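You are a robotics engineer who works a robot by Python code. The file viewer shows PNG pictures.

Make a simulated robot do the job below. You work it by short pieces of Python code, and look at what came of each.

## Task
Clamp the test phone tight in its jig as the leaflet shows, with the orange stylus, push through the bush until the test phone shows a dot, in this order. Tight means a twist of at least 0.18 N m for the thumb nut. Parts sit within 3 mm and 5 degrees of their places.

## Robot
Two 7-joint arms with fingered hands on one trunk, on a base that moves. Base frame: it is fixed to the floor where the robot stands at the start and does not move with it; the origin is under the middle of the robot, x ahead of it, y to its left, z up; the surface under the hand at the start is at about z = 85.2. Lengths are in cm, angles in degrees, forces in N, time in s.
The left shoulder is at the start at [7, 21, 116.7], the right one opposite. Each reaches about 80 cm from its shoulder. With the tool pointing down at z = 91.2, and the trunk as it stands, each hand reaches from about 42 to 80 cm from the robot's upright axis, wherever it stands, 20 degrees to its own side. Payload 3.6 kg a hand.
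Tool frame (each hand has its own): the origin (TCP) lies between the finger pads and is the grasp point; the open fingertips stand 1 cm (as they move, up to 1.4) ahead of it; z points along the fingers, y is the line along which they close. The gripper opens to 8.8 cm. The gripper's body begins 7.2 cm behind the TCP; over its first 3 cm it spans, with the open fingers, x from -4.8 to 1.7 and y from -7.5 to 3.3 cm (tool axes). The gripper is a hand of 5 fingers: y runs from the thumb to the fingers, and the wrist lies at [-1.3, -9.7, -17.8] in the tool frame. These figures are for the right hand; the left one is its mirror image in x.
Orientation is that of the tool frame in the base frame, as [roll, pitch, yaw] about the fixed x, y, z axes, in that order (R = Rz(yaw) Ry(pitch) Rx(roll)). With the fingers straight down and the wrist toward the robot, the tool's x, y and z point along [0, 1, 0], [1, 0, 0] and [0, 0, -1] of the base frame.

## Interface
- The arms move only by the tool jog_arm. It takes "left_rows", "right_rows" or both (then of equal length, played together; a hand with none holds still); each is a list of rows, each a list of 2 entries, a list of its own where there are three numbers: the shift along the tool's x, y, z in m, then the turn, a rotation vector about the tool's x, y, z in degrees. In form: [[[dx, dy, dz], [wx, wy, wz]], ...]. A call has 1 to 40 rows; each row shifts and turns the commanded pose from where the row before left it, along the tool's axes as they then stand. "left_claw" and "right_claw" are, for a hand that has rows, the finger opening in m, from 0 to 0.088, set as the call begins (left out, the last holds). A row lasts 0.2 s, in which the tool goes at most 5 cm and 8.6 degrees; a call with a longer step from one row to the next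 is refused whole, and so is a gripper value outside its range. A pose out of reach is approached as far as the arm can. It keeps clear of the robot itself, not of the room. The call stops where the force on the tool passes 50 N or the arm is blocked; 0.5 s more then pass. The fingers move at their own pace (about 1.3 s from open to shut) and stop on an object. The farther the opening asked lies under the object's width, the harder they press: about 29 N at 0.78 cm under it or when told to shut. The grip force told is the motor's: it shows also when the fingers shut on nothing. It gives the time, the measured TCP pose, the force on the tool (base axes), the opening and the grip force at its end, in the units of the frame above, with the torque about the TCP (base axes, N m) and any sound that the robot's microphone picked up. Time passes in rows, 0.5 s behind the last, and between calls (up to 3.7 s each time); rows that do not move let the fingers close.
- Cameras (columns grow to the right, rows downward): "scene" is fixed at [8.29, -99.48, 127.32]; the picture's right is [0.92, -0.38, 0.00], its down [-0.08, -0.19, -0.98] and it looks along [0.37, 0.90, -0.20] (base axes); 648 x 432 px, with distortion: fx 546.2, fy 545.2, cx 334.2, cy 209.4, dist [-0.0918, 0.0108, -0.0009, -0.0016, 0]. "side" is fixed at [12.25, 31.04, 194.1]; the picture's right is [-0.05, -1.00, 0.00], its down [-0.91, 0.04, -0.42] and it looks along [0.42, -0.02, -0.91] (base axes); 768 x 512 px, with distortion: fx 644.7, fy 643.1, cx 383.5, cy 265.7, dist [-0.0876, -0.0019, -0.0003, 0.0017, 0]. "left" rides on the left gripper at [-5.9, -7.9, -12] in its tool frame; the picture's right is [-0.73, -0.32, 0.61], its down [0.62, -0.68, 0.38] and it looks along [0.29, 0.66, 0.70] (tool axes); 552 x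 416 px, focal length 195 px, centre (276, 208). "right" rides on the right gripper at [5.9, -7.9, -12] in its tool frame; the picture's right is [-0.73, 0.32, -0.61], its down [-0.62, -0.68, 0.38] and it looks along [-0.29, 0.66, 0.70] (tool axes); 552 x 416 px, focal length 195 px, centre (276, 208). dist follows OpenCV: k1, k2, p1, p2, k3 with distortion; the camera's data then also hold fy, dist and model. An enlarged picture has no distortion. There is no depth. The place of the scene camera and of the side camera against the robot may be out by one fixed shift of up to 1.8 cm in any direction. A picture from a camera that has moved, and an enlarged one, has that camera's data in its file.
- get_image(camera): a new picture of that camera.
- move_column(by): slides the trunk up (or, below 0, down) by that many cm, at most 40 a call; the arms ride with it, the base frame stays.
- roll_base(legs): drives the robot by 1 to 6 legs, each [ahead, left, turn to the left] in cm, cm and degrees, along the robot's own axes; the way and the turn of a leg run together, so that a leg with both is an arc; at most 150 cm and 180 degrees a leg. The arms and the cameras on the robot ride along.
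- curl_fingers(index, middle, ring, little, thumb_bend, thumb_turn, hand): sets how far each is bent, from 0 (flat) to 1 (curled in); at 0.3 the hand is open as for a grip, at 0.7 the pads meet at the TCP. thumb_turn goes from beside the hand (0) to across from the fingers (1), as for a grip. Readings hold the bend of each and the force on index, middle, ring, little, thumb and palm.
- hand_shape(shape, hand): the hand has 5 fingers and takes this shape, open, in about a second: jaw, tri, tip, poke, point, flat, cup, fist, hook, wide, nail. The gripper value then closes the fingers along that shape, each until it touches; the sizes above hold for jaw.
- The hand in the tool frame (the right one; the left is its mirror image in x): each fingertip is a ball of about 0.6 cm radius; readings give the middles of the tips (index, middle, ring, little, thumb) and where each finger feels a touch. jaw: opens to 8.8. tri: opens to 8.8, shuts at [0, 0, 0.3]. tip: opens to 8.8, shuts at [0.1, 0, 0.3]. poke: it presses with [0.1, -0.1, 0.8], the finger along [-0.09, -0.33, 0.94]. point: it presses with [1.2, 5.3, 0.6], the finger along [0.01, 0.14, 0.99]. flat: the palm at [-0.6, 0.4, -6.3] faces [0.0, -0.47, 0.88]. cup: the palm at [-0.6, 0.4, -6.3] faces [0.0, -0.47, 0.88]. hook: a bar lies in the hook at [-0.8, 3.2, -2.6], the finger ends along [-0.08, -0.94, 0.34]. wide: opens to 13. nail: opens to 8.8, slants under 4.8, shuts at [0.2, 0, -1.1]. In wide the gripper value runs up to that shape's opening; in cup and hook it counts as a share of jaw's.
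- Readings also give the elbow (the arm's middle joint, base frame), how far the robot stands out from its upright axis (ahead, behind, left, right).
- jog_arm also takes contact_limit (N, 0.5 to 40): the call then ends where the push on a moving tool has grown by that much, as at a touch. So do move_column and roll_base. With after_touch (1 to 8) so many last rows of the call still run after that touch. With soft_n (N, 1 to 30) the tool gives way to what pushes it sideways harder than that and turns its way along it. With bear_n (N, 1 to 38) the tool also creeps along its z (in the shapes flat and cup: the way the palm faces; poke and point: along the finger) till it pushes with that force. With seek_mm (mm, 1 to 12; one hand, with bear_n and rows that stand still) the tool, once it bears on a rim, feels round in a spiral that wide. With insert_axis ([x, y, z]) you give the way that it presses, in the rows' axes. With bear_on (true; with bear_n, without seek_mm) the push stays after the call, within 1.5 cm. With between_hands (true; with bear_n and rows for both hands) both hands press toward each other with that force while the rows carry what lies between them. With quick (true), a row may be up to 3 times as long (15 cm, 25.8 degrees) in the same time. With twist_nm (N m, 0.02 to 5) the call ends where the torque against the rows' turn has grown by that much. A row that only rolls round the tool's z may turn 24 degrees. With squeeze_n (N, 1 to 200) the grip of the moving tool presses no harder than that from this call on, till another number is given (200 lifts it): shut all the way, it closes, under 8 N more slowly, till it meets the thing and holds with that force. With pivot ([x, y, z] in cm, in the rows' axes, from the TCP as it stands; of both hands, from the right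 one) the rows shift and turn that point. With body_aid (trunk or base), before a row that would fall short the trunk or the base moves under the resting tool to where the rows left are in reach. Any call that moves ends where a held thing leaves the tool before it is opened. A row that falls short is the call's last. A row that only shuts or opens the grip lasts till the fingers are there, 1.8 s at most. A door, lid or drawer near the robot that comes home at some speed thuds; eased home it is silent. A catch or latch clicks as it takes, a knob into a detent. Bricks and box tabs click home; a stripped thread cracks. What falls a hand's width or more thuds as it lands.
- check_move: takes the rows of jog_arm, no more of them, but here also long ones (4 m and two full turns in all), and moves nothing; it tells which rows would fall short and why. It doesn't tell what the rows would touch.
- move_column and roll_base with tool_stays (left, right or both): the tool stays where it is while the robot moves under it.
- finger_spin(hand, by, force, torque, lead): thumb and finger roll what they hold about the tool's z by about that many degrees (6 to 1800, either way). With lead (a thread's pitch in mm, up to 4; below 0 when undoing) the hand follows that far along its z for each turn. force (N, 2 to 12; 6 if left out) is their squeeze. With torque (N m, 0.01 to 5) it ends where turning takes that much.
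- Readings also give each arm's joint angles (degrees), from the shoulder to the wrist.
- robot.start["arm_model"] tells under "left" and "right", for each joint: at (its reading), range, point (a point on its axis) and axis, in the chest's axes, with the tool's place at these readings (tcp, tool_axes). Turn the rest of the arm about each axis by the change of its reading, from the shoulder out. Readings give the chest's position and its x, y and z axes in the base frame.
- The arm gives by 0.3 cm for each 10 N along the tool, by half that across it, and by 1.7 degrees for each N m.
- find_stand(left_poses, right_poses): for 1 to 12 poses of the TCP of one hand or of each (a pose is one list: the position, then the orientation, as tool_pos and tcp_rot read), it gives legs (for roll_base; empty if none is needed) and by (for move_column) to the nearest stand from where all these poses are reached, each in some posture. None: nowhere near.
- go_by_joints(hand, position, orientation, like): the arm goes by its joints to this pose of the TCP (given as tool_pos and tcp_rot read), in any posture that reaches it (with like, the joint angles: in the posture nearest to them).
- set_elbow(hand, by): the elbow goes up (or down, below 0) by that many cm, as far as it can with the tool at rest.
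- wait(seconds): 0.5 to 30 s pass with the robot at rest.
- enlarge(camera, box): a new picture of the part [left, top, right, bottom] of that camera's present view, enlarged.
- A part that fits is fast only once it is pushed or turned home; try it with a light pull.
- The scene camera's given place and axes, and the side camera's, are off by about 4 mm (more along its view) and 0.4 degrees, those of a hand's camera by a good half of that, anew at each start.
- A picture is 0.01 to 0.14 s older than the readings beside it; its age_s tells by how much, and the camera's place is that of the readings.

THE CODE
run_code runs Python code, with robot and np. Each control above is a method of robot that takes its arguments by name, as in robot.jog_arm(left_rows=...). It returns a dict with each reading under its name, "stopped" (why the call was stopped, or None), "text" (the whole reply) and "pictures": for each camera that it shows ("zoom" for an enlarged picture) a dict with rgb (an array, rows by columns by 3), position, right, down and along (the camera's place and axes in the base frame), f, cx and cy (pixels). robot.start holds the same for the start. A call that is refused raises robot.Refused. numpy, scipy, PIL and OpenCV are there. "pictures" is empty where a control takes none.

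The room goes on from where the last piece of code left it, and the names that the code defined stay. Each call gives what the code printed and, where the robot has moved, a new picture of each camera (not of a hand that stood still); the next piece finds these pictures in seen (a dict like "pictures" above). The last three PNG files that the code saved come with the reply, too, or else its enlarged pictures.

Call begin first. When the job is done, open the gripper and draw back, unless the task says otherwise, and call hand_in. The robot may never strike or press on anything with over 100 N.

Request:
begin()

```text
The code runs in /workdir/runs/start0.
time: 0.0
left_tool_pos: [42.16, 40.79, 110.98]
left_tcp_rot: [180.0, 0.0, 89.9]
left_contact_force: [-0.6, 0.1, 0.2]
left_moment: [0.01, -0.02, 0.03]
left_opening: 8.75
left_gripper_force: 0.0
left_shape: jaw
left_bend: [0.3, 0.3, 0.3, 0.3, 0.3, 0.97]
left_finger forces: [0.1, 0.1, 0.1, 0.0, 0.0, 0.1]
left_fingertips: [[-0.49, 4.85, 0.15], [0.89, 5.0, 0.25], [2.26, 5.0, 0.02], [3.6, 4.81, -1.64], [0.02, -5.03, 0.13]]
left_joint angles: [-50.8, 85.5, 77.3, 120.0, 84.5, -81.0, 25.8]
left_elbow: [7.74, 52.1, 116.4]
right_tool_pos: [47.39, 0.3, 117.85]
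right_tcp_rot: [-179.9, 0.0, 90.1]
right_contact_force: [0.9, 0.0, 0.8]
right_moment: [0.03, 0.04, 0.03]
right_opening: 8.74
right_gripper_force: 0.0
right_shape: jaw
right_bend: [0.3, 0.3, 0.3, 0.3, 0.3, 0.97]
right_finger forces: [0.0, 0.0, 0.1, 0.0, 0.0, 0.0]
right_fingertips: [[0.5, 4.96, 0.16], [-0.91, 5.05, 0.31], [-2.27, 4.94, -0.02], [-3.58, 4.76, -1.6], [0.02, -4.97, 0.09]]
right_joint angles: [130.7, 21.2, -99.9, 105.1, -88.9, 80.8, -96.5]
right_elbow: [29.63, -29.58, 135.77]
trunk travel left (down, up): [-70.3, 23.7]
robot x, y, heading: [0.31, -0.05, 0.2]
stands out: [53.8, 26.7, 58.3, 35.2]
chest position: [0.28, 0.18, 116.79]
chest axes: [[1.0, 0.0, -0.0021], [0.0, 1.0, -0.0014], [0.0021, 0.0014, 1.0]]
at 0 s; pictures: scene, right, left, side
```

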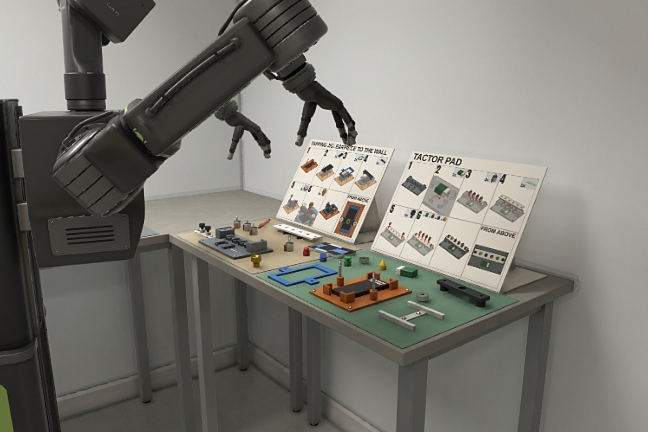

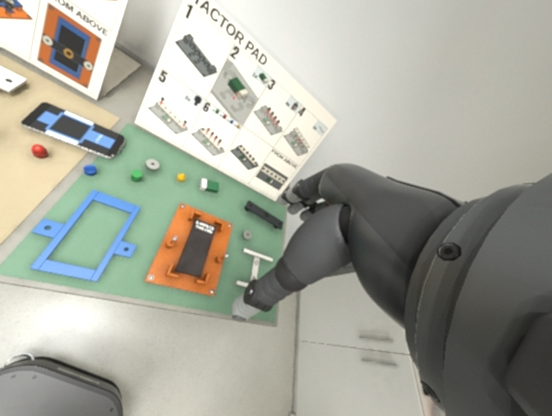

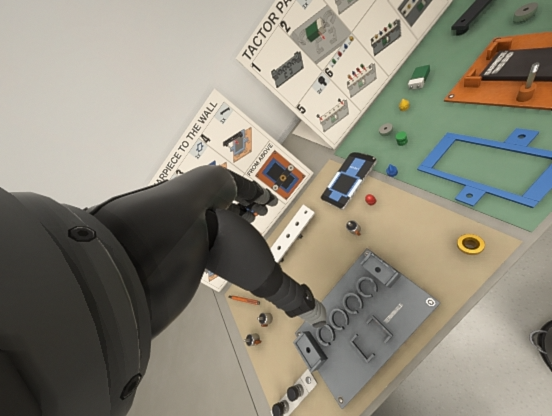

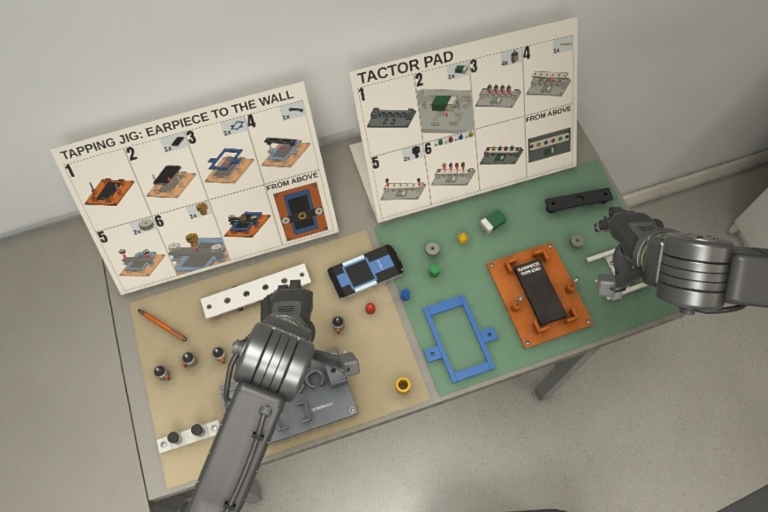

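```python
from PIL import Image
import json
def save(p,name):
    Image.fromarray(np.asarray(p['rgb']).astype(np.uint8)).save(name)
r=robot.enlarge(camera='side',box=[40,70,350,300]); p=r['pictures']['zoom']; print(p['rgb'].shape); save(p,'a.png')
r=robot.enlarge(camera='side',box=[410,170,690,400]); save(r['pictures']['zoom'],'b.png')
r=robot.enlarge(camera='scene',box=[265,130,405,250]); save(r['pictures']['zoom'],'c.png')
print(robot.start.keys())
print(r['text'])
```

```text
(512, 768, 3)
dict_keys(['stopped', 'text', 'time', 'left_tool_pos', 'left_tcp_rot', 'left_contact_force', 'left_moment', 'left_opening', 'left_gripper_force', 'left_shape', 'left_bend', 'left_finger forces', 'left_fingertips', 'left_joint angles', 'left_elbow', 'right_tool_pos', 'right_tcp_rot', 'right_contact_force', 'right_moment', 'right_opening', 'right_gripper_force', 'right_shape', 'right_bend', 'right_finger forces', 'right_fingertips', 'right_joint angles', 'right_elbow', 'trunk travel left (down, up)', 'robot x, y, heading', 'stands out', 'chest position', 'chest axes', 'pictures', 'arm_model'])
3.62 times; it has an f, cx and cy of its own
at 0 s; pictures: a.png, b.png, c.png
```

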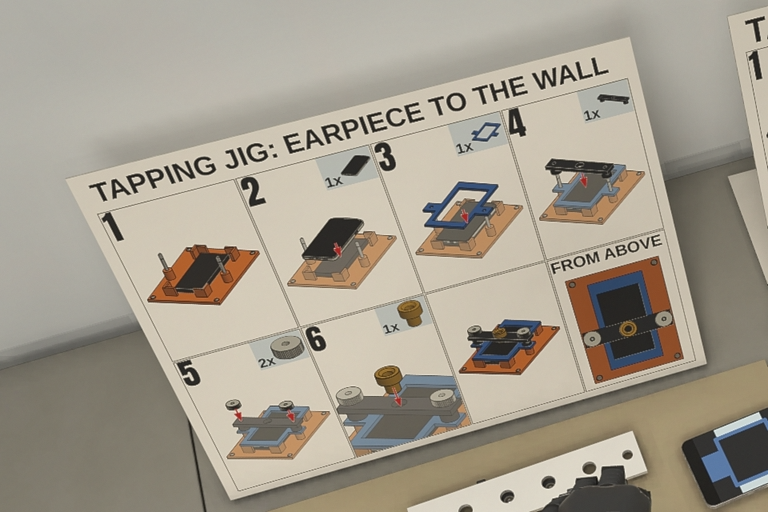

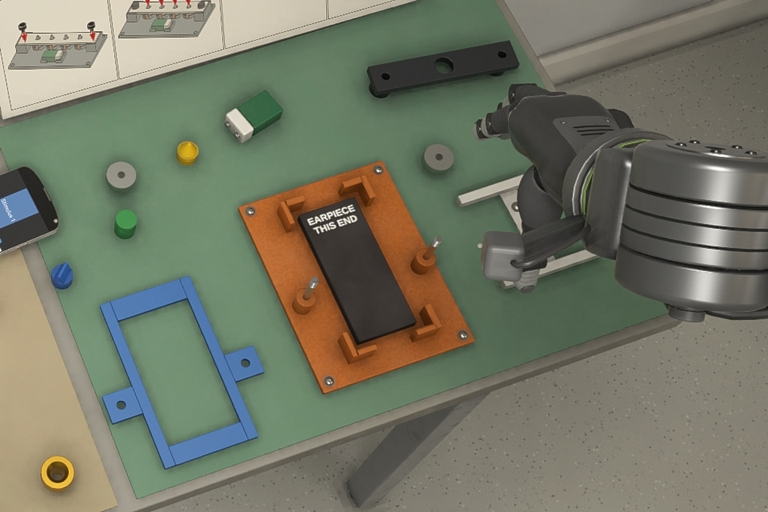

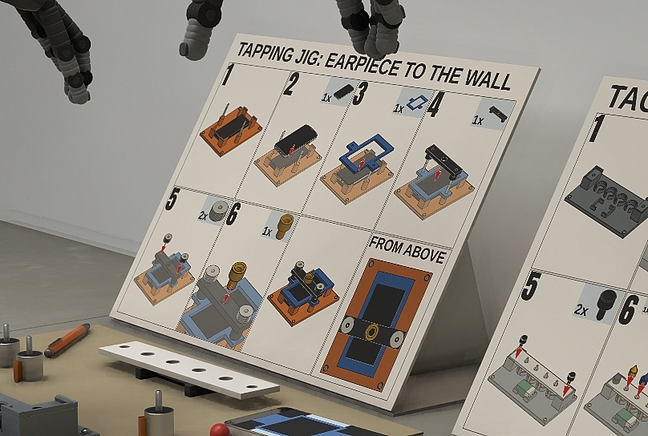

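```python
r=robot.enlarge(camera='side',box=[80,130,208,215]); save(r['pictures']['zoom'],'a.png')
r=robot.enlarge(camera='side',box=[190,95,318,190]); save(r['pictures']['zoom'],'b.png')
r=robot.enlarge(camera='side',box=[105,195,233,290]); save(r['pictures']['zoom'],'c.png')
```

```text
at 0 s; pictures: a.png, b.png, c.png
```

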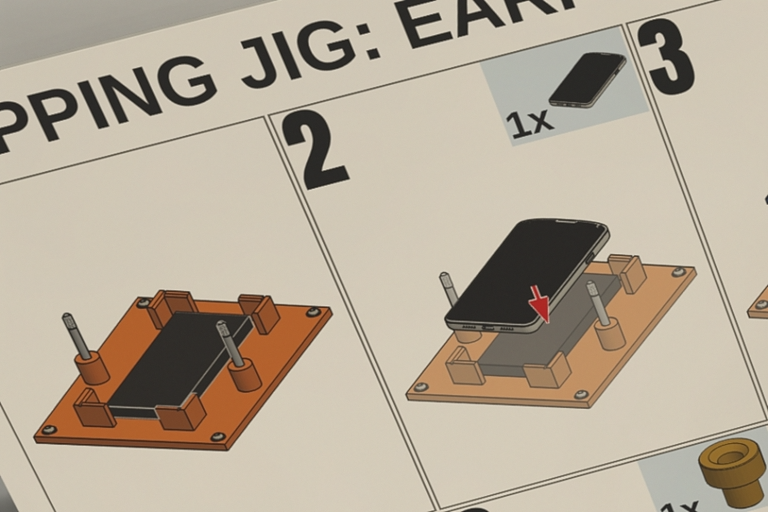

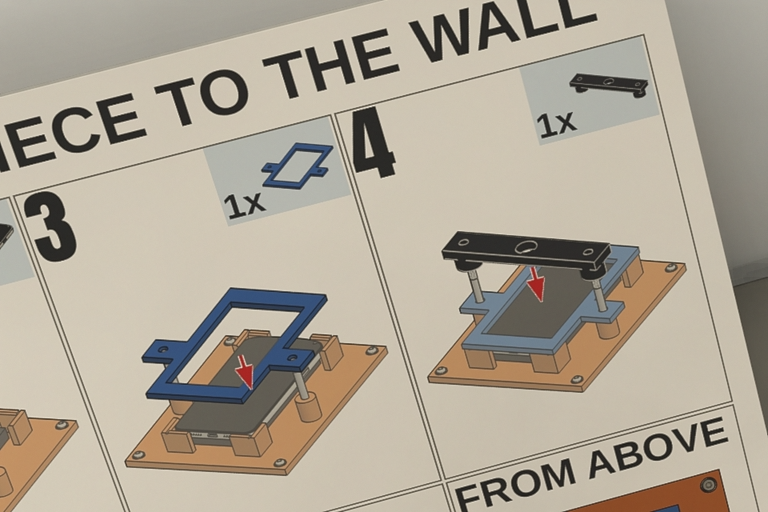

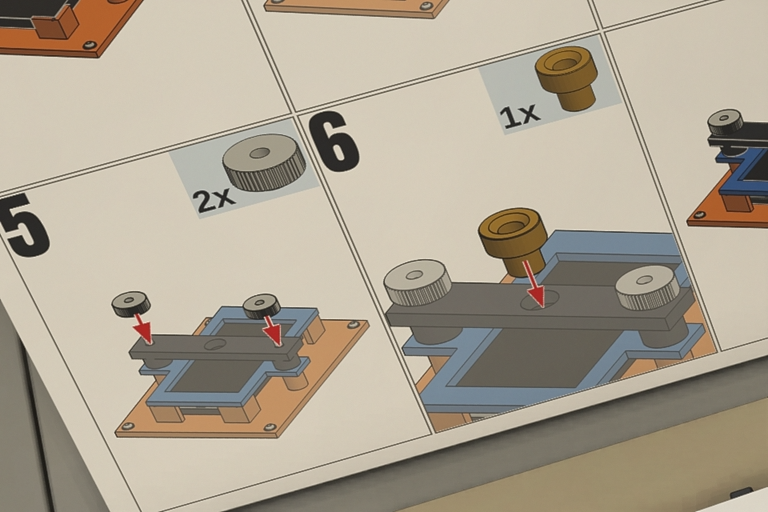

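```python
r=robot.enlarge(camera='side',box=[215,165,343,255]); save(r['pictures']['zoom'],'a.png')
r=robot.enlarge(camera='side',box=[310,230,438,315]); save(r['pictures']['zoom'],'b.png')
r=robot.enlarge(camera='scene',box=[240,230,420,330]); save(r['pictures']['zoom'],'c.png')
```

```text
at 0 s; pictures: a.png, b.png, c.png
```

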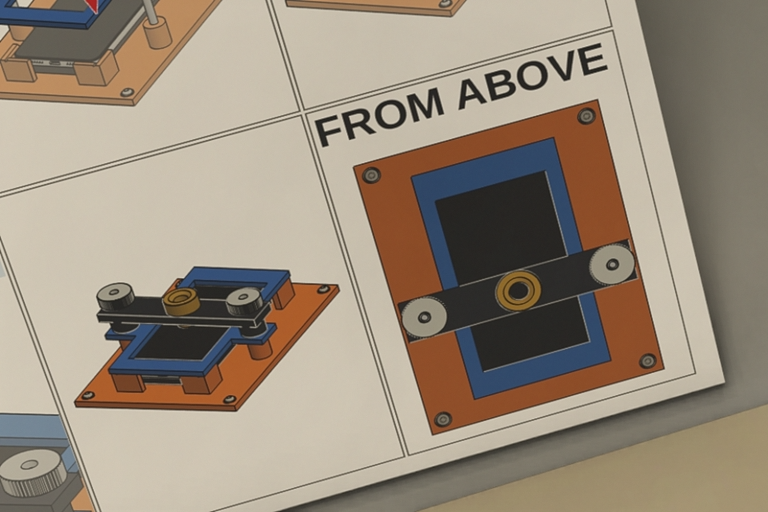

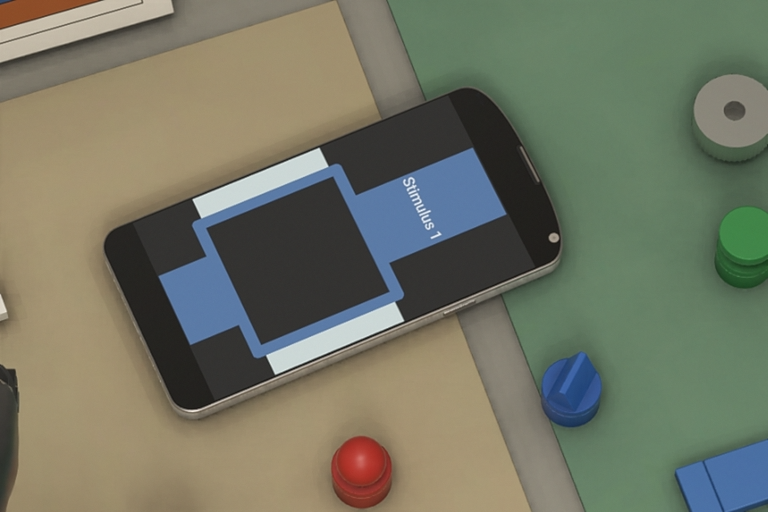

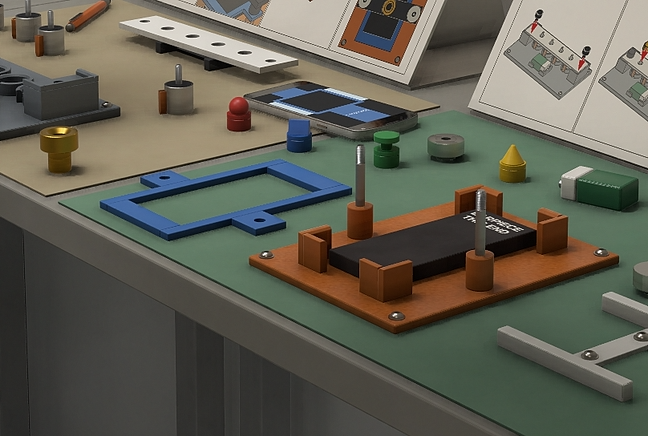

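```python
Z={}
def zoom(cam,box,name=None):
    r=robot.enlarge(camera=cam,box=[int(b) for b in box]); p=r['pictures']['zoom']
    if name: save(p,name+'.png'); Z[name]=p
    return p
zoom('side',[465,235,630,355],'jig_s')
zoom('side',[385,285,535,400],'frame_s')
zoom('side',[520,170,648,255],'bridge_s')
for k,v in Z['jig_s'].items():
    if k!='rgb': print(k,v)
print(robot.start['arm_model'])
for k,v in robot.start['pictures']['side'].items():
    if k!='rgb': print(k,v)
```

```text
position [ 12.25  31.04 194.1 ]
right [-0.0479 -0.9989  0.    ]
down [-0.9064  0.0435 -0.4202]
along [ 0.4197 -0.0201 -0.9075]
f 2706.2
cx -311.6
cy 130.7
age_s 0.019
{'left': {'at': [-50.76, 85.46, 77.3, 120.02, 84.53, -80.97, 25.84], 'range': [[-66.0, 170.0], [-23.0, 147.0], [-147.0, 147.0], [2.0, 144.0], [-164.0, 164.0], [-81.0, 81.0], [-172.0, 172.0]], 'point': [[6.76, 14.07, 0.05], [6.76, 20.86, 0.06], [6.19, 30.04, -0.39], [7.47, 51.67, -0.14], [16.09, 50.26, 4.22], [31.98, 41.7, 12.37], [35.31, 41.71, 7.99]], 'axis': [[0.0, -1.0, -0.0014], [0.6342, 0.0011, -0.7732], [0.0613, -0.9969, 0.0488], [0.4492, -0.0161, -0.8933], [-0.8024, 0.4323, -0.4114], [-0.3482, -0.899, -0.2655], [-0.6045, -0.0011, 0.7966]], 'slides': [False, False, False, False, False, False, False], 'tcp': [41.73, 40.47, -5.38], 'tool_axes': [[0.0012, 1.0, 0.0023], [1.0, -0.0012, 0.0034], [0.0034, 0.0023, -1.0]]}, 'right': {'at': [130.71, 21.23, -99.86, 105.13, -88.9, 80.84, -96.48], 'range': [[-66.0, 170.0], [-23.0, 147.0], [-147.0, 147.0], [2.0, 144.0], [-164.0, 164.0], [-81.0, 81.0], [-172.0, 172.0]], 'point': [[6.76, -14.4, 0.01], [6.76, -21.2, 0.0], [13.25, -24.54, 5.6], [29.5, -29.66, 18.98], [33.5, -20.84, 20.24], [37.15, -1.41, 19.1], [40.47, -1.4, 14.72]], 'axis': [[0.0, -1.0, -0.0014], [0.6538, 0.0011, -0.7567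], [0.7053, -0.363, 0.6089], [-0.5973, 0.1584, 0.7862], [0.1845, 0.9811, -0.0576], [-0.7919, 0.1137, -0.6], [0.6041, 0.0019, -0.7969]], 'slides': [False, False, False, False, False, False, False], 'tcp': [46.89, -0.11, 1.35], 'tool_axes': [[-0.0004, 1.0, 0.002], [1.0, 0.0004, 0.0029], [0.0029, 0.002, -1.0]]}}
position [ 12.25  31.04 194.1 ]
right [-0.0479 -0.9989  0.    ]
down [-0.9064  0.0435 -0.4202]
along [ 0.4197 -0.0201 -0.9075]
f 644.7
cx 383.5
cy 265.7
fy 643.1
dist [-0.0876 -0.0019 -0.0003  0.0017  0.    ]
model radial
age_s 0.019
at 0 s; pictures: jig_s.png, frame_s.png, bridge_s.png
```

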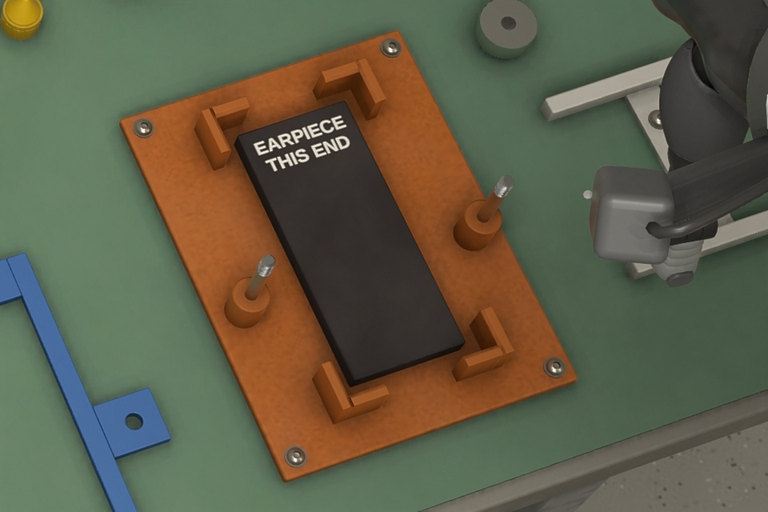

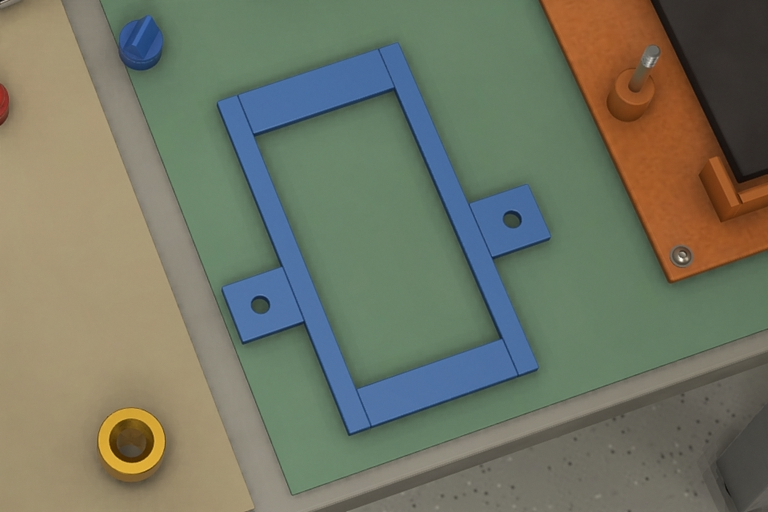

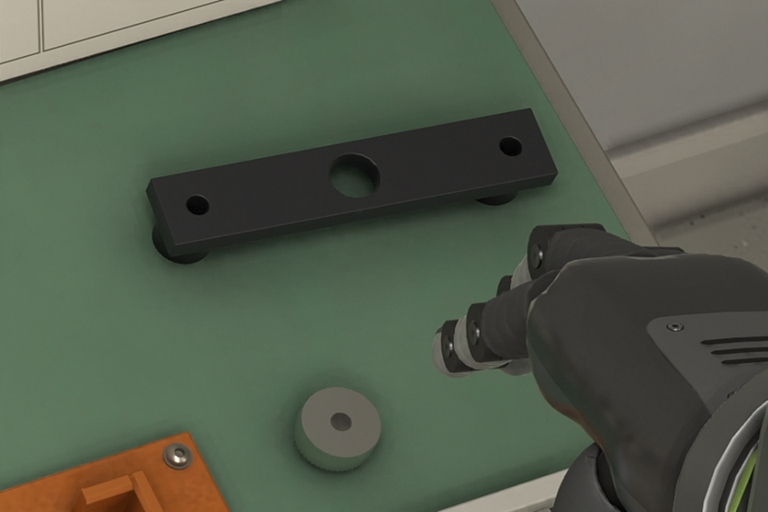

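```python
zoom('scene',[305,245,415,318],'jig_c')
zoom('scene',[240,235,348,307],'frame_c')
zoom('scene',[395,262,503,334],'bridge_c')
```

```text
at 0 s; pictures: jig_c.png, frame_c.png, bridge_c.png
```

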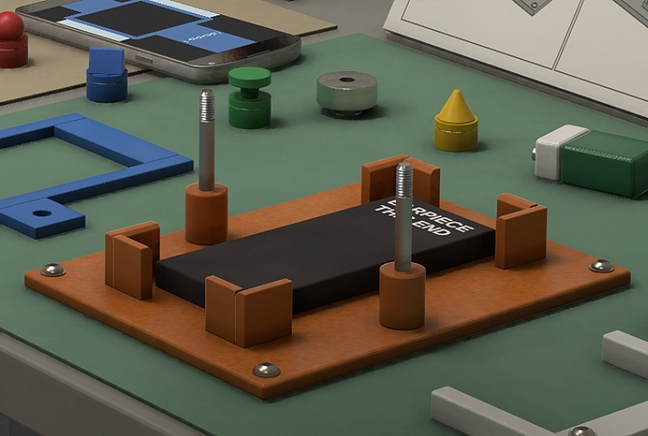

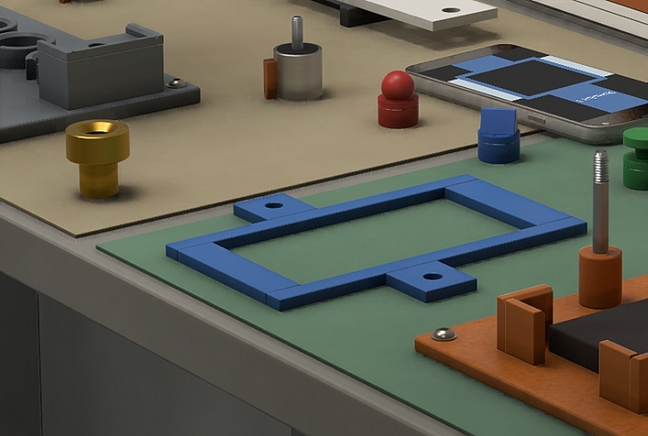

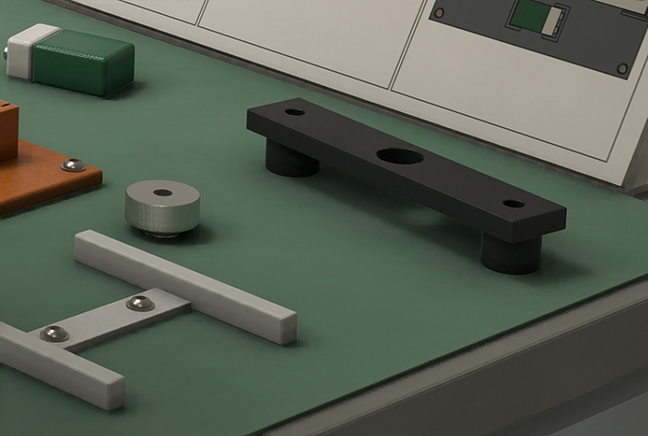

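```python
import cv2
from scipy.spatial.transform import Rotation as Rot
np.set_printoptions(precision=2,suppress=True,linewidth=150)
def ray(p,uv):
    u,v=uv
    f=p['f']; fy=p.get('fy',f)
    if 'dist' in p and p['dist'] is not None and np.any(np.array(p['dist'])!=0):
        K=np.array([[f,0,p['cx']],[0,fy,p['cy']],[0,0,1.]])
        x,y=cv2.undistortPoints(np.array([[[u,v]]],float),K,np.array(p['dist'],float))[0,0]
    else:
        x=(u-p['cx'])/f; y=(v-p['cy'])/fy
    d=np.array(p['along'])+x*np.array(p['right'])+y*np.array(p['down'])
    return np.array(p['position'],float),d/np.linalg.norm(d)
def onz(p,uv,z):
    o,d=ray(p,uv); return o+d*(z-o[2])/d[2]
def proj(p,X):
    d=np.array(X,float)-np.array(p['position'])
    x=d@np.array(p['right']);y=d@np.array(p['down']);z=d@np.array(p['along'])
    x/=z;y/=z
    if 'dist' in p and p['dist'] is not None:
        k1,k2,p1,p2,k3=p['dist']; r2=x*x+y*y; s=1+k1*r2+k2*r2*r2+k3*r2**3
        x,y=x*s+2*p1*x*y+p2*(r2+2*x*x), y*s+p1*(r2+2*y*y)+2*p2*x*y
    return np.array([p['cx']+p['f']*x,p['cy']+p.get('fy',p['f'])*y])
def tri(*obs):
    A=np.zeros((3,3));b=np.zeros(3);rs=[]
    for p,uv in obs:
        o,d=ray(p,uv);M=np.eye(3)-np.outer(d,d);A+=M;b+=M@o;rs.append((M,o))
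    X=np.linalg.solve(A,b)
    return X,np.array([np.linalg.norm(M@(X-o)) for M,o in rs])
js,jc=Z['jig_s'],Z['jig_c']
pts={'scrNL':((295,456),(51,269)),'scrNR':((555,367),(266,369)),'scrFR':((391,47),(601,265)),
'studL':((267,261),(207,91)),'studR':((505,182),(404,165)),
'padNR':((463,344),(270,294)),'padFR':((346,101),(495,225)),'padNL':((352,381),(155,259))}
for k,(a,b) in pts.items(): print(k,*tri((js,a),(jc,b)))
fs,fc=Z['frame_s'],Z['frame_c']
for k,(a,b) in {'fhL':((260,304),(273,205)),'fhR':((512,219),(432,276)),'fNL':((349,433),(166,246)),'fNR':((538,368),(281,299)),'fFR':((398,43),(587,222)),'fFL':((218,102),(468,175)),'bush':((131,440),(97,128))}.items(): print(k,*tri((fs,a),(fc,b)))
bs,bc=Z['bridge_s'],Z['bridge_c']
for k,(a,b) in {'bL':((197,205),(294,112)),'bM':((355,175),(400,156)),'bR':((510,146),(513,203)),'nutR':((341,421),(162,192))}.items(): print(k,*tri((bs,a),(bc,b)))
zoom('side',[120,290,248,375],'sty_s')
zoom('scene',[215,200,323,272],'sty_c')
zoom('scene',[290,220,398,292],'ph_c')
```

```text
scrNL [46.21  4.17 86.63] [0.3 0.3]
scrNR [49.61 -7.37 86.53] [0.3 0.3]
scrFR [65.   -2.9  86.48] [0.35 0.35]
studL [52.84  5.47 92.17] [0.39 0.39]
studR [55.88 -4.85 92.07] [0.36 0.36]
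padNR [50.98 -3.55 87.45] [0.78 0.78]
padFR [62.   -0.2  87.53] [0.39 0.39]
padNL [49.15  1.51 87.46] [0.37 0.37]
fhL [45.14 20.95 86.5 ] [0.37 0.37]
fhR [48.16 10.62 86.42] [0.35 0.35]
fNL [39.85 17.93 86.41] [0.36 0.36]
fNR [42.07 10.32 86.44] [0.38 0.38]
fFR [56.02 14.36 86.37] [0.41 0.41]
fFL [53.82 21.93 86.38] [0.45 0.45]
bush [39.37 26.46 88.87] [0.38 0.38]
bL [73.36 -4.54 87.87] [0.36 0.36]
bM [74.24 -9.9  87.85] [0.34 0.34]
bR [ 75.09 -15.2   87.82] [0.33 0.33]
nutR [65.6  -8.09 87.14] [0.32 0.32]
at 0 s; pictures: sty_s.png, sty_c.png, ph_c.png
```

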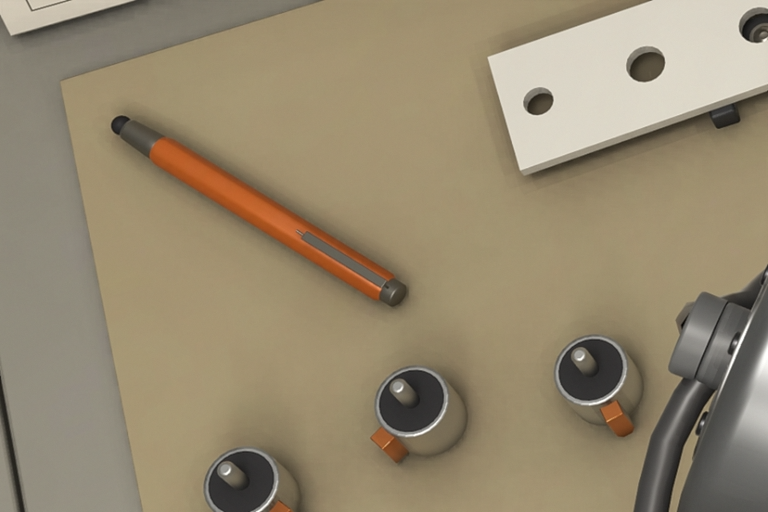

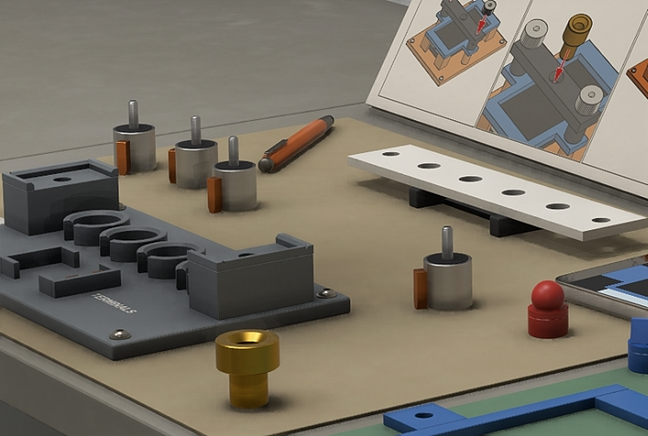

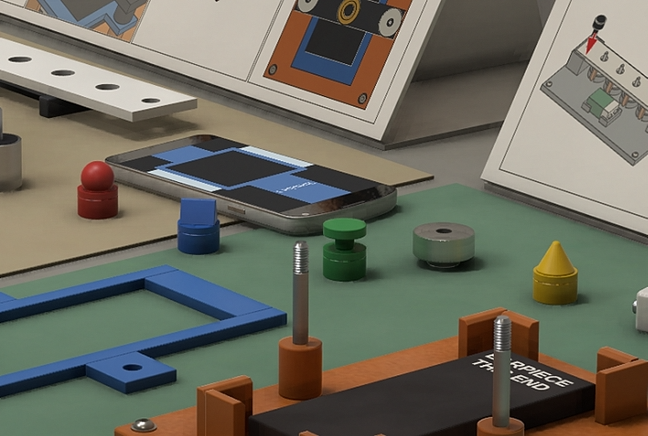

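```python
import time
S=dict(robot.start)
def upd(r):
    for k,v in r.items():
        if k!='pictures': S[k]=v
    return r
def Rof(rpy): return Rot.from_euler('xyz',rpy,degrees=True).as_matrix()
def rpy(R): return Rot.from_matrix(R).as_euler('xyz',degrees=True)
def pose(h): return np.array(S[h+'_tool_pos'],float),Rof(S[h+'_tcp_rot'])
def down(a,tilt=0,side=0):
    # tool y (thumb->fingers) has heading a; tilt about tool x, side about tool y
    a=np.radians(a); y=np.array([np.cos(a),np.sin(a),0]); z=np.array([0,0,-1.]); x=np.cross(y,z)
    return np.c_[x,y,z]@Rot.from_euler('x',tilt,degrees=True).as_matrix()@Rot.from_euler('y',side,degrees=True).as_matrix()
def mkrows(p0,R0,wps,step=3.0,ang=7.0):
    rows=[];p=np.array(p0,float);R=R0.copy()
    for p1,R1 in wps:
        p1=np.array(p1,float); R1=R if R1 is None else R1
        rv=Rot.from_matrix(R.T@R1).as_rotvec(degrees=True)
        n=int(max(1,np.ceil(np.linalg.norm(p1-p)/step),np.ceil(np.linalg.norm(rv)/ang)))
        d=(p1-p)/n; dR=Rot.from_rotvec(rv/n,degrees=True).as_matrix()
        for i in range(n):
            rows.append([list(map(float,R.T@d/100)),list(map(float,rv/n))]); R=R@dR
        p=p1
    return rows
def chk(h,wps):
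    rows=mkrows(*pose(h),wps,step=30,ang=40)
    r=robot.check_move(**{h+'_rows':rows}); print(r['text'])
ph_s=zoom('side',[310,230,438,315]); Z['ph_s']=ph_s
for uv in [(107,235),(185,415),(470,88),(560,250),(530,165),(145,325)]: print(onz(ph_s,uv,86.8))
print('nutL',onz(ph_s,(734,110),87.15))
print('sty',onz(Z['sty_s'],(118,124),86.4),onz(Z['sty_s'],(398,294),86.4))
chk('right',[((55,0,100),down(106)),((56,1,87),None)])
chk('right',[((55,0,100),down(20)),((63,27,100),None),((63,27,86),None)])
chk('right',[((74,-10,100),down(10)),((74,-10,87),None)])
chk('left',[((53,60,100),down(-30)),((53,60,86),None)])
```

```text
[61.68 38.89 86.8 ]
[55.65 36.63 86.8 ]
[66.17 27.56 86.8 ]
[60.52 25.1  86.8 ]
[63.43 25.85 86.8 ]
[58.64 37.78 86.8 ]
nutL [64.84 19.46 87.15]
sty [55.28 73.35 86.4 ] [49.36 64.28 86.4 ]
right hand would fall short: row 2, 3, 4 (row 2: joint 7 at its end (1 is at the shoulder); short by 1.8 cm and 10.0 degrees; another posture of the arm reaches the last pose; with body_aid the robot looks for a place from which the rows are in reach)
right fingertips at the last pose, as now bent (base frame): [[54.1, 5.4, 86.9], [55.4, 5.9, 86.8], [56.8, 6.3, 87.1], [58.1, 6.4, 88.7], [57.3, -4.0, 87.0]]
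right hand would fall short: row 2, 3 (row 2: joint 2 at its end (1 is at the shoulder); short by 5.9 cm and 0.0 degrees; no clear posture reaches the last pose from here; it does with the base 7.1 cm ahead and 7.1 to the left; with body_aid the robot looks for a place from which the rows are in reach)
right fingertips at the last pose, as now bent (base frame): [[67.4, 28.9, 85.9], [68.0, 27.7, 85.8], [68.4, 26.3, 86.1], [68.7, 25.0, 87.7], [58.2, 25.1, 86.0]]
every row is in reach
right fingertips at the last pose, as now bent (base frame): [[78.6, -8.9, 86.9], [79.0, -10.2, 86.8], [79.2, -11.6, 87.1], [79.2, -12.9, 88.7], [69.0, -11.1, 87.0]]
left hand would fall short: row 2 (row 2: joint 1, 5 at its end (1 is at the shoulder); short by 14.0 cm and 0.0 degrees; another posture of the arm reaches the last pose; with body_aid the robot looks for a place from which the rows are in reach)
left fingertips at the last pose, as now bent (base frame): [[56.9, 57.0, 86.0], [57.7, 58.2, 85.9], [58.4, 59.4, 86.2], [58.9, 60.6, 87.8], [48.6, 62.4, 86.1]]
at 0 s; pictures: scene, side, 020_zoom.png
```

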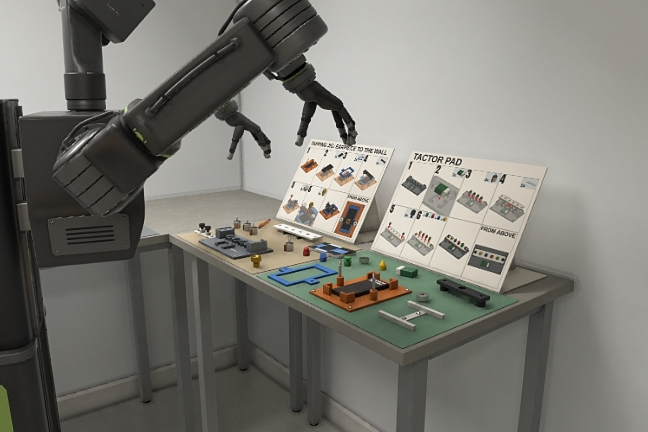

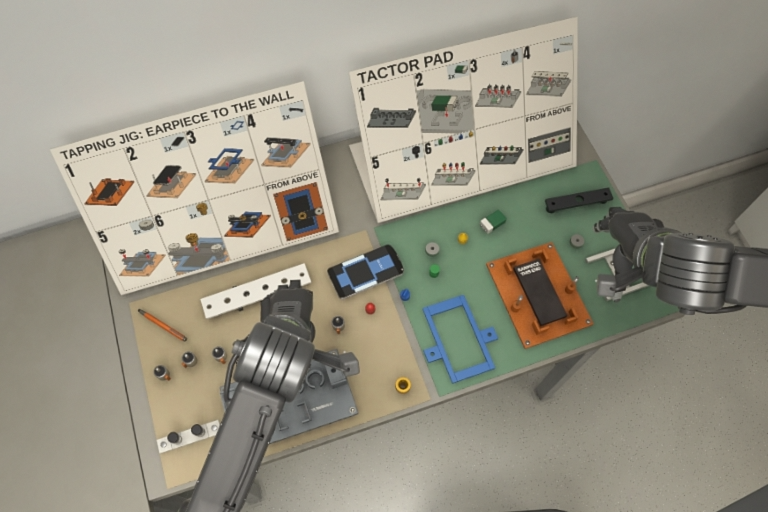

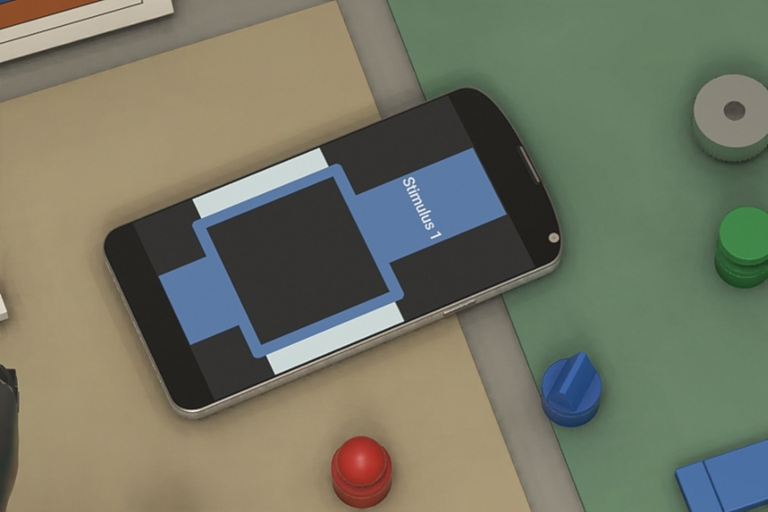

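```python
from scipy.optimize import least_squares
AM=robot.start['arm_model']
def rodr(a,t):
    K=np.array([[0,-a[2],a[1]],[a[2],0,-a[0]],[-a[1],a[0],0]]); return np.eye(3)+np.sin(t)*K+(1-np.cos(t))*K@K
def chest():
    return np.array(S['chest position'],float),np.array(S['chest axes'],float).T
def fk(h,q,ch=None,jac=False):
    m=AM[h]; cp,cR=ch if ch is not None else chest()
    R=cR.copy();t=cp.copy();P=[];A=[]
    for i in range(7):
        a=np.array(m['axis'][i]);a=a/np.linalg.norm(a);pt=np.array(m['point'][i])
        P.append(R@pt+t);A.append(R@a)
        Ri=rodr(a,np.radians(q[i]-m['at'][i]))
        t=t+R@(pt-Ri@pt);R=R@Ri
    p=R@np.array(m['tcp'])+t; Rt=R@np.array(m['tool_axes']).T
    if jac:
        P=np.array(P);A=np.array(A)
        return p,Rt,P,np.vstack([np.cross(A,p-P).T,A.T*20])
    return p,Rt,np.array(P)
def ik(h,p,R,q0,ch=None,it=60,center=0.0):
    lim=np.array(AM[h]['range']);q=np.array(q0,float)
    for k in range(it):
        pp,RR,P,J=fk(h,q,ch,True)
        e=np.r_[p-pp,Rot.from_matrix(R@RR.T).as_rotvec()*20]
        Jp=J.T@np.linalg.inv(J@J.T+0.5*np.eye(6))
        dq=np.degrees(Jp@e)
        if center and k<it-10:
            g=np.exp(-(q-lim[:,0])/12)-np.exp(-(lim[:,1]-q)/12)
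            dq+=(np.eye(7)-Jp@J)@(g*center)
        dq*=min(1,20/(np.abs(dq).max()+1e-9))
        q=np.clip(q+dq,lim[:,0],lim[:,1])
        if not center and np.linalg.norm(e)<0.01: break
    return q,np.linalg.norm(e),np.minimum(q-lim[:,0],lim[:,1]-q).min()
def iks(h,p,R,ch=None,n=14,show=True):
    lim=np.array(AM[h]['range']);rng=np.random.default_rng(0);out=[]
    for i in range(n):
        q,e,m=ik(h,np.array(p,float),R,rng.uniform(lim[:,0],lim[:,1]),ch,it=70,center=25)
        if e<0.2 and all(np.abs(q-o[0]).max()>25 for o in out): out.append((q,m,fk(h,q,ch)[2][3]))
    out.sort(key=lambda o:-o[1])
    if show:
        for q,m,el in out: print('  ',q.round(0),'margin',round(m,1),'elbow',el.round(0))
    return out
for h in ['left','right']: print(fk(h,S[h+'_joint angles'])[0])
t=time.time()
for name,h,p,a in [('phpick','right',(61,31.7,86),22),('phplace','right',(56,0.6,87),106),('jig16','right',(56,0.6,87),16),('bridge','right',(74,-10,87),9),('phpickL','left',(61,31.7,86),22),('phpickL2','left',(61,31.7,86),-158),('phplaceL','left',(56,0.6,87),-74),('phplaceL2','left',(56,0.6,87),106),('sty','left',(52,69,86),-33)]:
    print(name); iks(h,p,down(a))
print(time.time()-t)
print(robot.find_stand(right_poses=[[61,31.7,86,*rpy(down(22))],[56,0.6,87,*rpy(down(106))],[56,0.6,87,*rpy(down(16))],[74,-10,87,*rpy(down(9))],[47,16,86,*rpy(down(16))]]))
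```

```text
[ 42.    40.65 111.25]
[ 47.19   0.08 118.02]
phpick
phplace
   [  82.   13. -101.   55.  128.  -62.  -77.] margin 18.6 elbow [ 37. -25. 112.]
jig16
   [  91.   19. -113.   93. -130.   53. -101.] margin 28.0 elbow [ 37. -28. 116.]
   [  86.   20. -106.   93.   47.  -57.   75.] margin 23.9 elbow [ 37. -29. 114.]
bridge
   [ 80.   6. -98.  28.  80. -42.  21.] margin 26.2 elbow [ 37. -21. 111.]
   [  80.    6.  -98.   28.  -99.   42. -159.] margin 12.7 elbow [ 37. -21. 111.]
   [  85.  -20.  117.   28. -100.  -37.  -23.] margin 2.7 elbow [ 36. -13. 113.]
   [ 84. -20. 116.  28.  82.  37. 157.] margin 2.5 elbow [ 36. -13. 113.]
phpickL
   [  83.   52. -103.   88. -132.   57. -103.] margin 24.5 elbow [ 28.  43. 113.]
   [104. -20. 137.  88. 120.  25. 107.] margin 2.6 elbow [ 36.  12. 122.]
   [104. -20. 137.  88. -60. -25. -73.] margin 2.6 elbow [ 36.  12. 122.]
phpickL2
phplaceL
   [ 71.  25. -82.  78.  89. -52. -28.] margin 28.7 elbow [ 35.  31. 108.]
   [ 71.  25. -83.  78. -90.  52. 152.] margin 20.0 elbow [ 35.  31. 108.]
phplaceL2
sty
7.159975528717041
{'stopped': None, 'text': 'legs: [[15.0, 15.0, 0.0]]\nby: 0.0', 'legs': [[15.0, 15.0, 0.0]], 'by': 0.0, 'pictures': {}}
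at 0 s; pictures: scene, side
```

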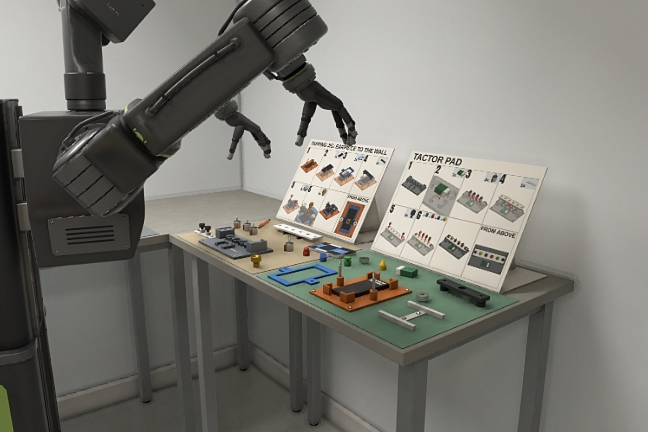

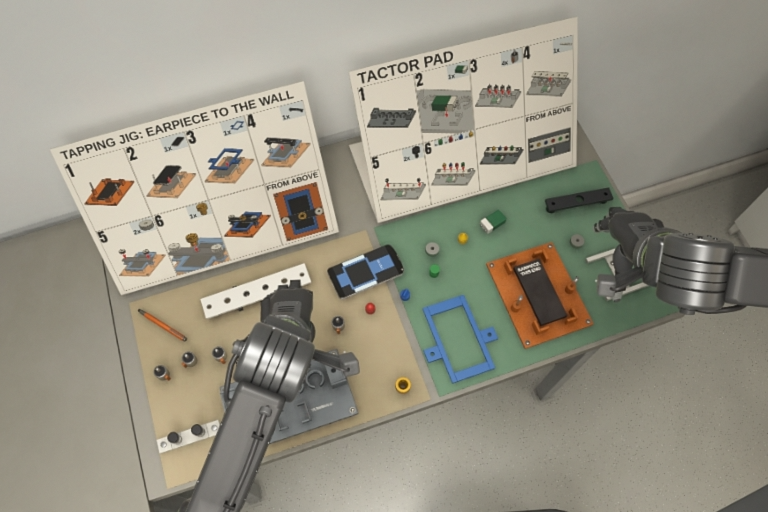

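```python
sd=robot.start['pictures']['side']; sc=robot.start['pictures']['scene']
print('leg foot',onz(sd,(543,395),0)); print('edge',[onz(sd,uv,85.8) for uv in [(150,500),(440,400),(680,316),(603,160)]])
print('legs scene',[onz(sc,uv,80) for uv in [(412,366),(200,262),(178,252),(540,305)]])
def mkch(x,y,hd,z=116.8): return np.array([x,y,z]),Rot.from_euler('z',hd,degrees=True).as_matrix()
qR=[85,15,-103,75,60,-55,40]; qL=[80,40,-95,80,70,-55,30]
tasksR=[((61,31.7,86),22),((56,0.6,87),106),((47,16,86),16),((54,0.3,91),16),((74,-10,87),9),((65,19,86),30),((39.4,26.5,88),60),((53,5.5,92),50),((56,-5,92),50)]
tasksL=[((51,66.5,86),-33)]
t=time.time()
for x,y,hd,z in [(5,10,16,116.8),(10,10,16,116.8),(8,5,25,116.8),(8,15,16,116.8),(8,15,16,122),(10,10,25,122),(12,15,0,120)]:
    ch=mkch(x,y,hd,z); o=[]
    for p,a in tasksR:
        q,e,m=ik('right',np.array(p,float),down(a),qR,ch,it=50,center=25); o.append(round(m) if e<0.3 else -round(e,1))
    for p,a in tasksL:
        q,e,m=ik('left',np.array(p,float),down(a),qL,ch,it=50,center=25); o.append(round(m) if e<0.3 else -round(e,1))
    print(x,y,hd,z,o)
print(time.time()-t)
zoom('scene',[0,200,350,432],'legs')
```

```text
leg foot [ 56.04 -19.86   0.  ]
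edge [array([22.26, 68.48, 85.8 ]), array([36.76, 20.29, 85.8 ]), array([ 49.65, -24.69,  85.8 ]), array([ 83.86, -16.95,  85.8 ])]
legs scene [array([ 55.4 , -22.35,  80.  ]), array([30.36, 56.07, 80.  ]), array([25.63, 69.24, 80.  ]), array([97.82, -8.9 , 80.  ])]
5 10 16 116.8 [24, 26, 11, 11, 38, 32, 21, 17, 23, 22]
10 10 16 116.8 [21, 30, 8, 1, 35, 27, 15, 6, 12, 26]
8 5 25 116.8 [21, 33, 8, 1, 33, 26, 20, 6, 10, np.float64(-1.4)]
8 15 16 116.8 [23, 25, 6, 4, 40, 30, 9, 9, 19, 32]
8 15 16 122 [23, 30, 3, 8, 46, 32, 14, 13, 22, 35]
10 10 25 122 [20, 33, 0, 0, 43, 27, 13, 4, 11, 24]
12 15 0 120 [17, 28, 8, 10, 41, 31, 18, 15, 22, 28]
3.5609378814697266
at 0 s; pictures: legs.png
```

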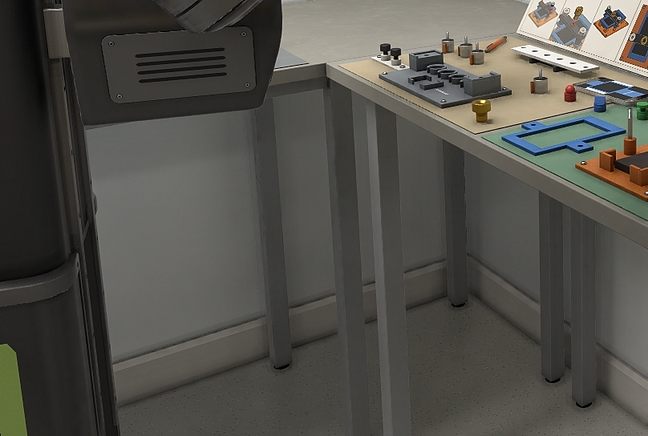

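```python
def brief(r,h=None):
    hs=[h] if h else ['left','right']
    if r.get('stopped'): print('STOPPED:',r['stopped'])
    for x in hs:
        if x+'_tool_pos' in r:
            print(x,'p',r[x+'_tool_pos'],'rot',r[x+'_tcp_rot'],'F',r[x+'_contact_force'],'M',r[x+'_moment'],'open',r[x+'_opening'],'grip',r[x+'_gripper_force'],'ff',r.get(x+'_finger forces'))
    known=('time','left_','right_','trunk travel','robot x','stands out','chest ')
    for l in r['text'].split('\n'):
        if not l.startswith(known): print('  >',l)
r=upd(robot.roll_base(legs=[[0,10,0],[3,0,13]])); print(r['text'])
```

```text
time: 2.7
left_tool_pos: [35.06, 59.85, 110.97]
left_tcp_rot: [-179.9, 0.1, 102.7]
left_contact_force: [-0.6, -1.2, 0.9]
left_moment: [-0.01, 0.0, 0.0]
left_opening: 8.75
left_gripper_force: 0.0
left_shape: jaw
left_bend: [0.3, 0.3, 0.3, 0.3, 0.3, 0.97]
left_finger forces: [0.0, 0.1, 0.0, 0.1, 0.0, 0.0]
left_fingertips: [[-0.49, 4.85, 0.15], [0.89, 5.0, 0.25], [2.26, 5.0, 0.02], [3.6, 4.81, -1.64], [0.02, -5.03, 0.13]]
left_joint angles: [-50.7, 85.5, 77.3, 120.0, 84.6, -81.0, 25.8]
left_elbow: [-0.86, 63.07, 116.5]
right_tool_pos: [49.09, 21.43, 117.88]
right_tcp_rot: [-179.9, 0.1, 102.9]
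right_contact_force: [-0.1, 0.4, 0.0]
right_moment: [-0.01, 0.04, -0.01]
right_opening: 8.74
right_gripper_force: 0.1
right_shape: jaw
right_bend: [0.3, 0.3, 0.3, 0.3, 0.3, 0.97]
right_finger forces: [0.1, 0.0, 0.1, 0.0, 0.0, 0.1]
right_fingertips: [[0.5, 4.96, 0.16], [-0.91, 5.05, 0.31], [-2.27, 4.94, -0.02], [-3.58, 4.76, -1.6], [0.02, -4.97, 0.09]]
right_joint angles: [130.7, 21.3, -99.9, 105.1, -88.9, 80.9, -96.6]
right_elbow: [38.51, -11.25, 135.76]
trunk travel left (down, up): [-70.3, 23.7]
robot x, y, heading: [3.23, 10.69, 13.0]
stands out: [53.8, 26.7, 58.3, 35.2]
chest position: [3.14, 10.84, 116.66]
chest axes: [[0.9752, 0.2213, -0.0019], [-0.2213, 0.9752, -0.0012], [0.0016, 0.0016, 1.0]]
at 3 s; pictures: scene, right, left, side
```

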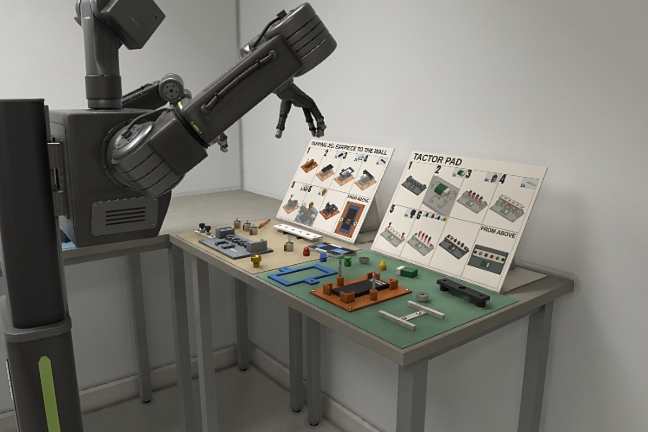

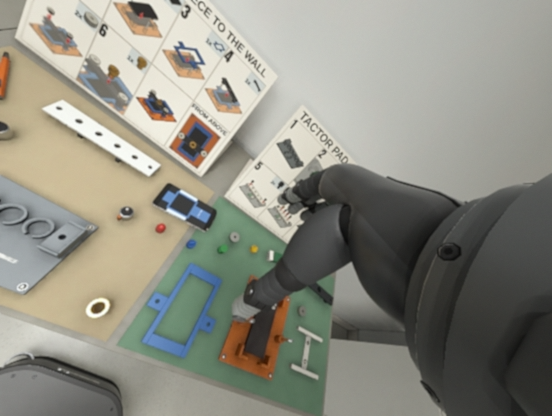

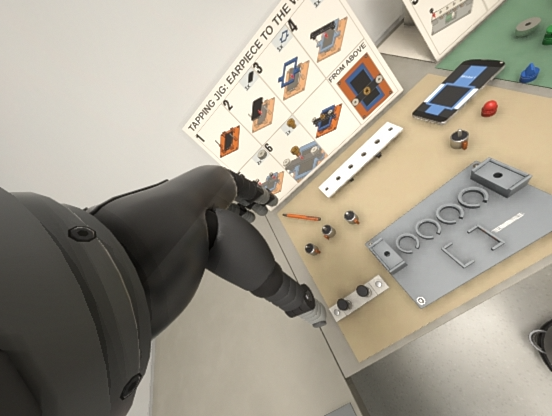

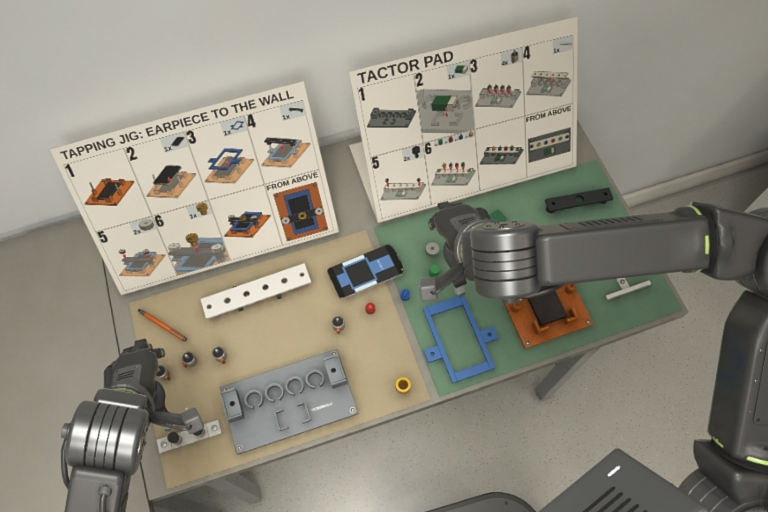

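```python
p=np.array([60,3,112.]);R=down(45)
o=iks('right',p,R)
q,e,m=ik('right',p,R,qR,it=60,center=25); print(q,e,m)
q0=np.array(S['right_joint angles'])
for s in np.linspace(0,1,9): 
    pp,RR,P=fk('right',q0+(q-q0)*s); print(pp,P[3],P[5])
```

```text
[ 119.   56. -104.  103.  -81.   61. -165.] margin 7.3 elbow [ 37. -28. 126.]
   [ 149.  -23.  147.  103. -100.  -59.  -92.] margin 0.0 elbow [ 29.   6. 140.]
[ 123.93   55.37 -110.39  102.78  101.13  -57.86   14.73] 2.365950380664671e-14 23.140042987465208
[ 48.95  21.04 117.92] [ 38.51 -11.56 135.61] [ 39.77  17.68 135.69]
[ 43.24  25.13 117.9 ] [ 38.77 -13.75 134.76] [ 42.21  15.31 135.62]
[ 40.82  28.72 123.36] [ 38.87 -15.9  133.82] [ 44.5   12.78 135.35]
[ 44.24  29.82 130.76] [ 38.82 -18.03 132.8 ] [ 46.62  10.1  134.88]
[ 52.51  27.17 135.46] [ 38.6  -20.1  131.71] [ 48.56   7.31 134.22]
[ 61.7   21.14 134.38] [ 38.22 -22.12 130.55] [ 50.28   4.4  133.37]
[ 67.25  13.7  127.75] [ 37.69 -24.06 129.34] [ 51.78   1.41 132.34]
[ 66.53   7.21 118.84] [ 36.99 -25.93 128.09] [ 53.04  -1.64 131.14]
[ 60.   3. 112.] [ 36.13 -27.7  126.81] [ 54.04  -4.74 129.78]
at 3 s; pictures: none, as the robot has not moved
```

```python
r=upd(robot.go_by_joints(hand='right',position=list(p),orientation=list(rpy(R)),like=list(q))); brief(r,'right'); print(r['right_joint angles'])
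```

```text
right p [60.01, 3.02, 111.86] rot [-179.9, -0.1, 135.1] F [-0.2, 0.3, 0.3] M [-0.02, 0.01, 0.0] open 8.77 grip 0.2 ff [0.0, 0.0, 0.0, 0.0, 0.1, 0.0]
[120.2, 56.5, -105.4, 103.4, 99.1, -60.1, 15.1]
at 7 s; pictures: scene, right, side
```

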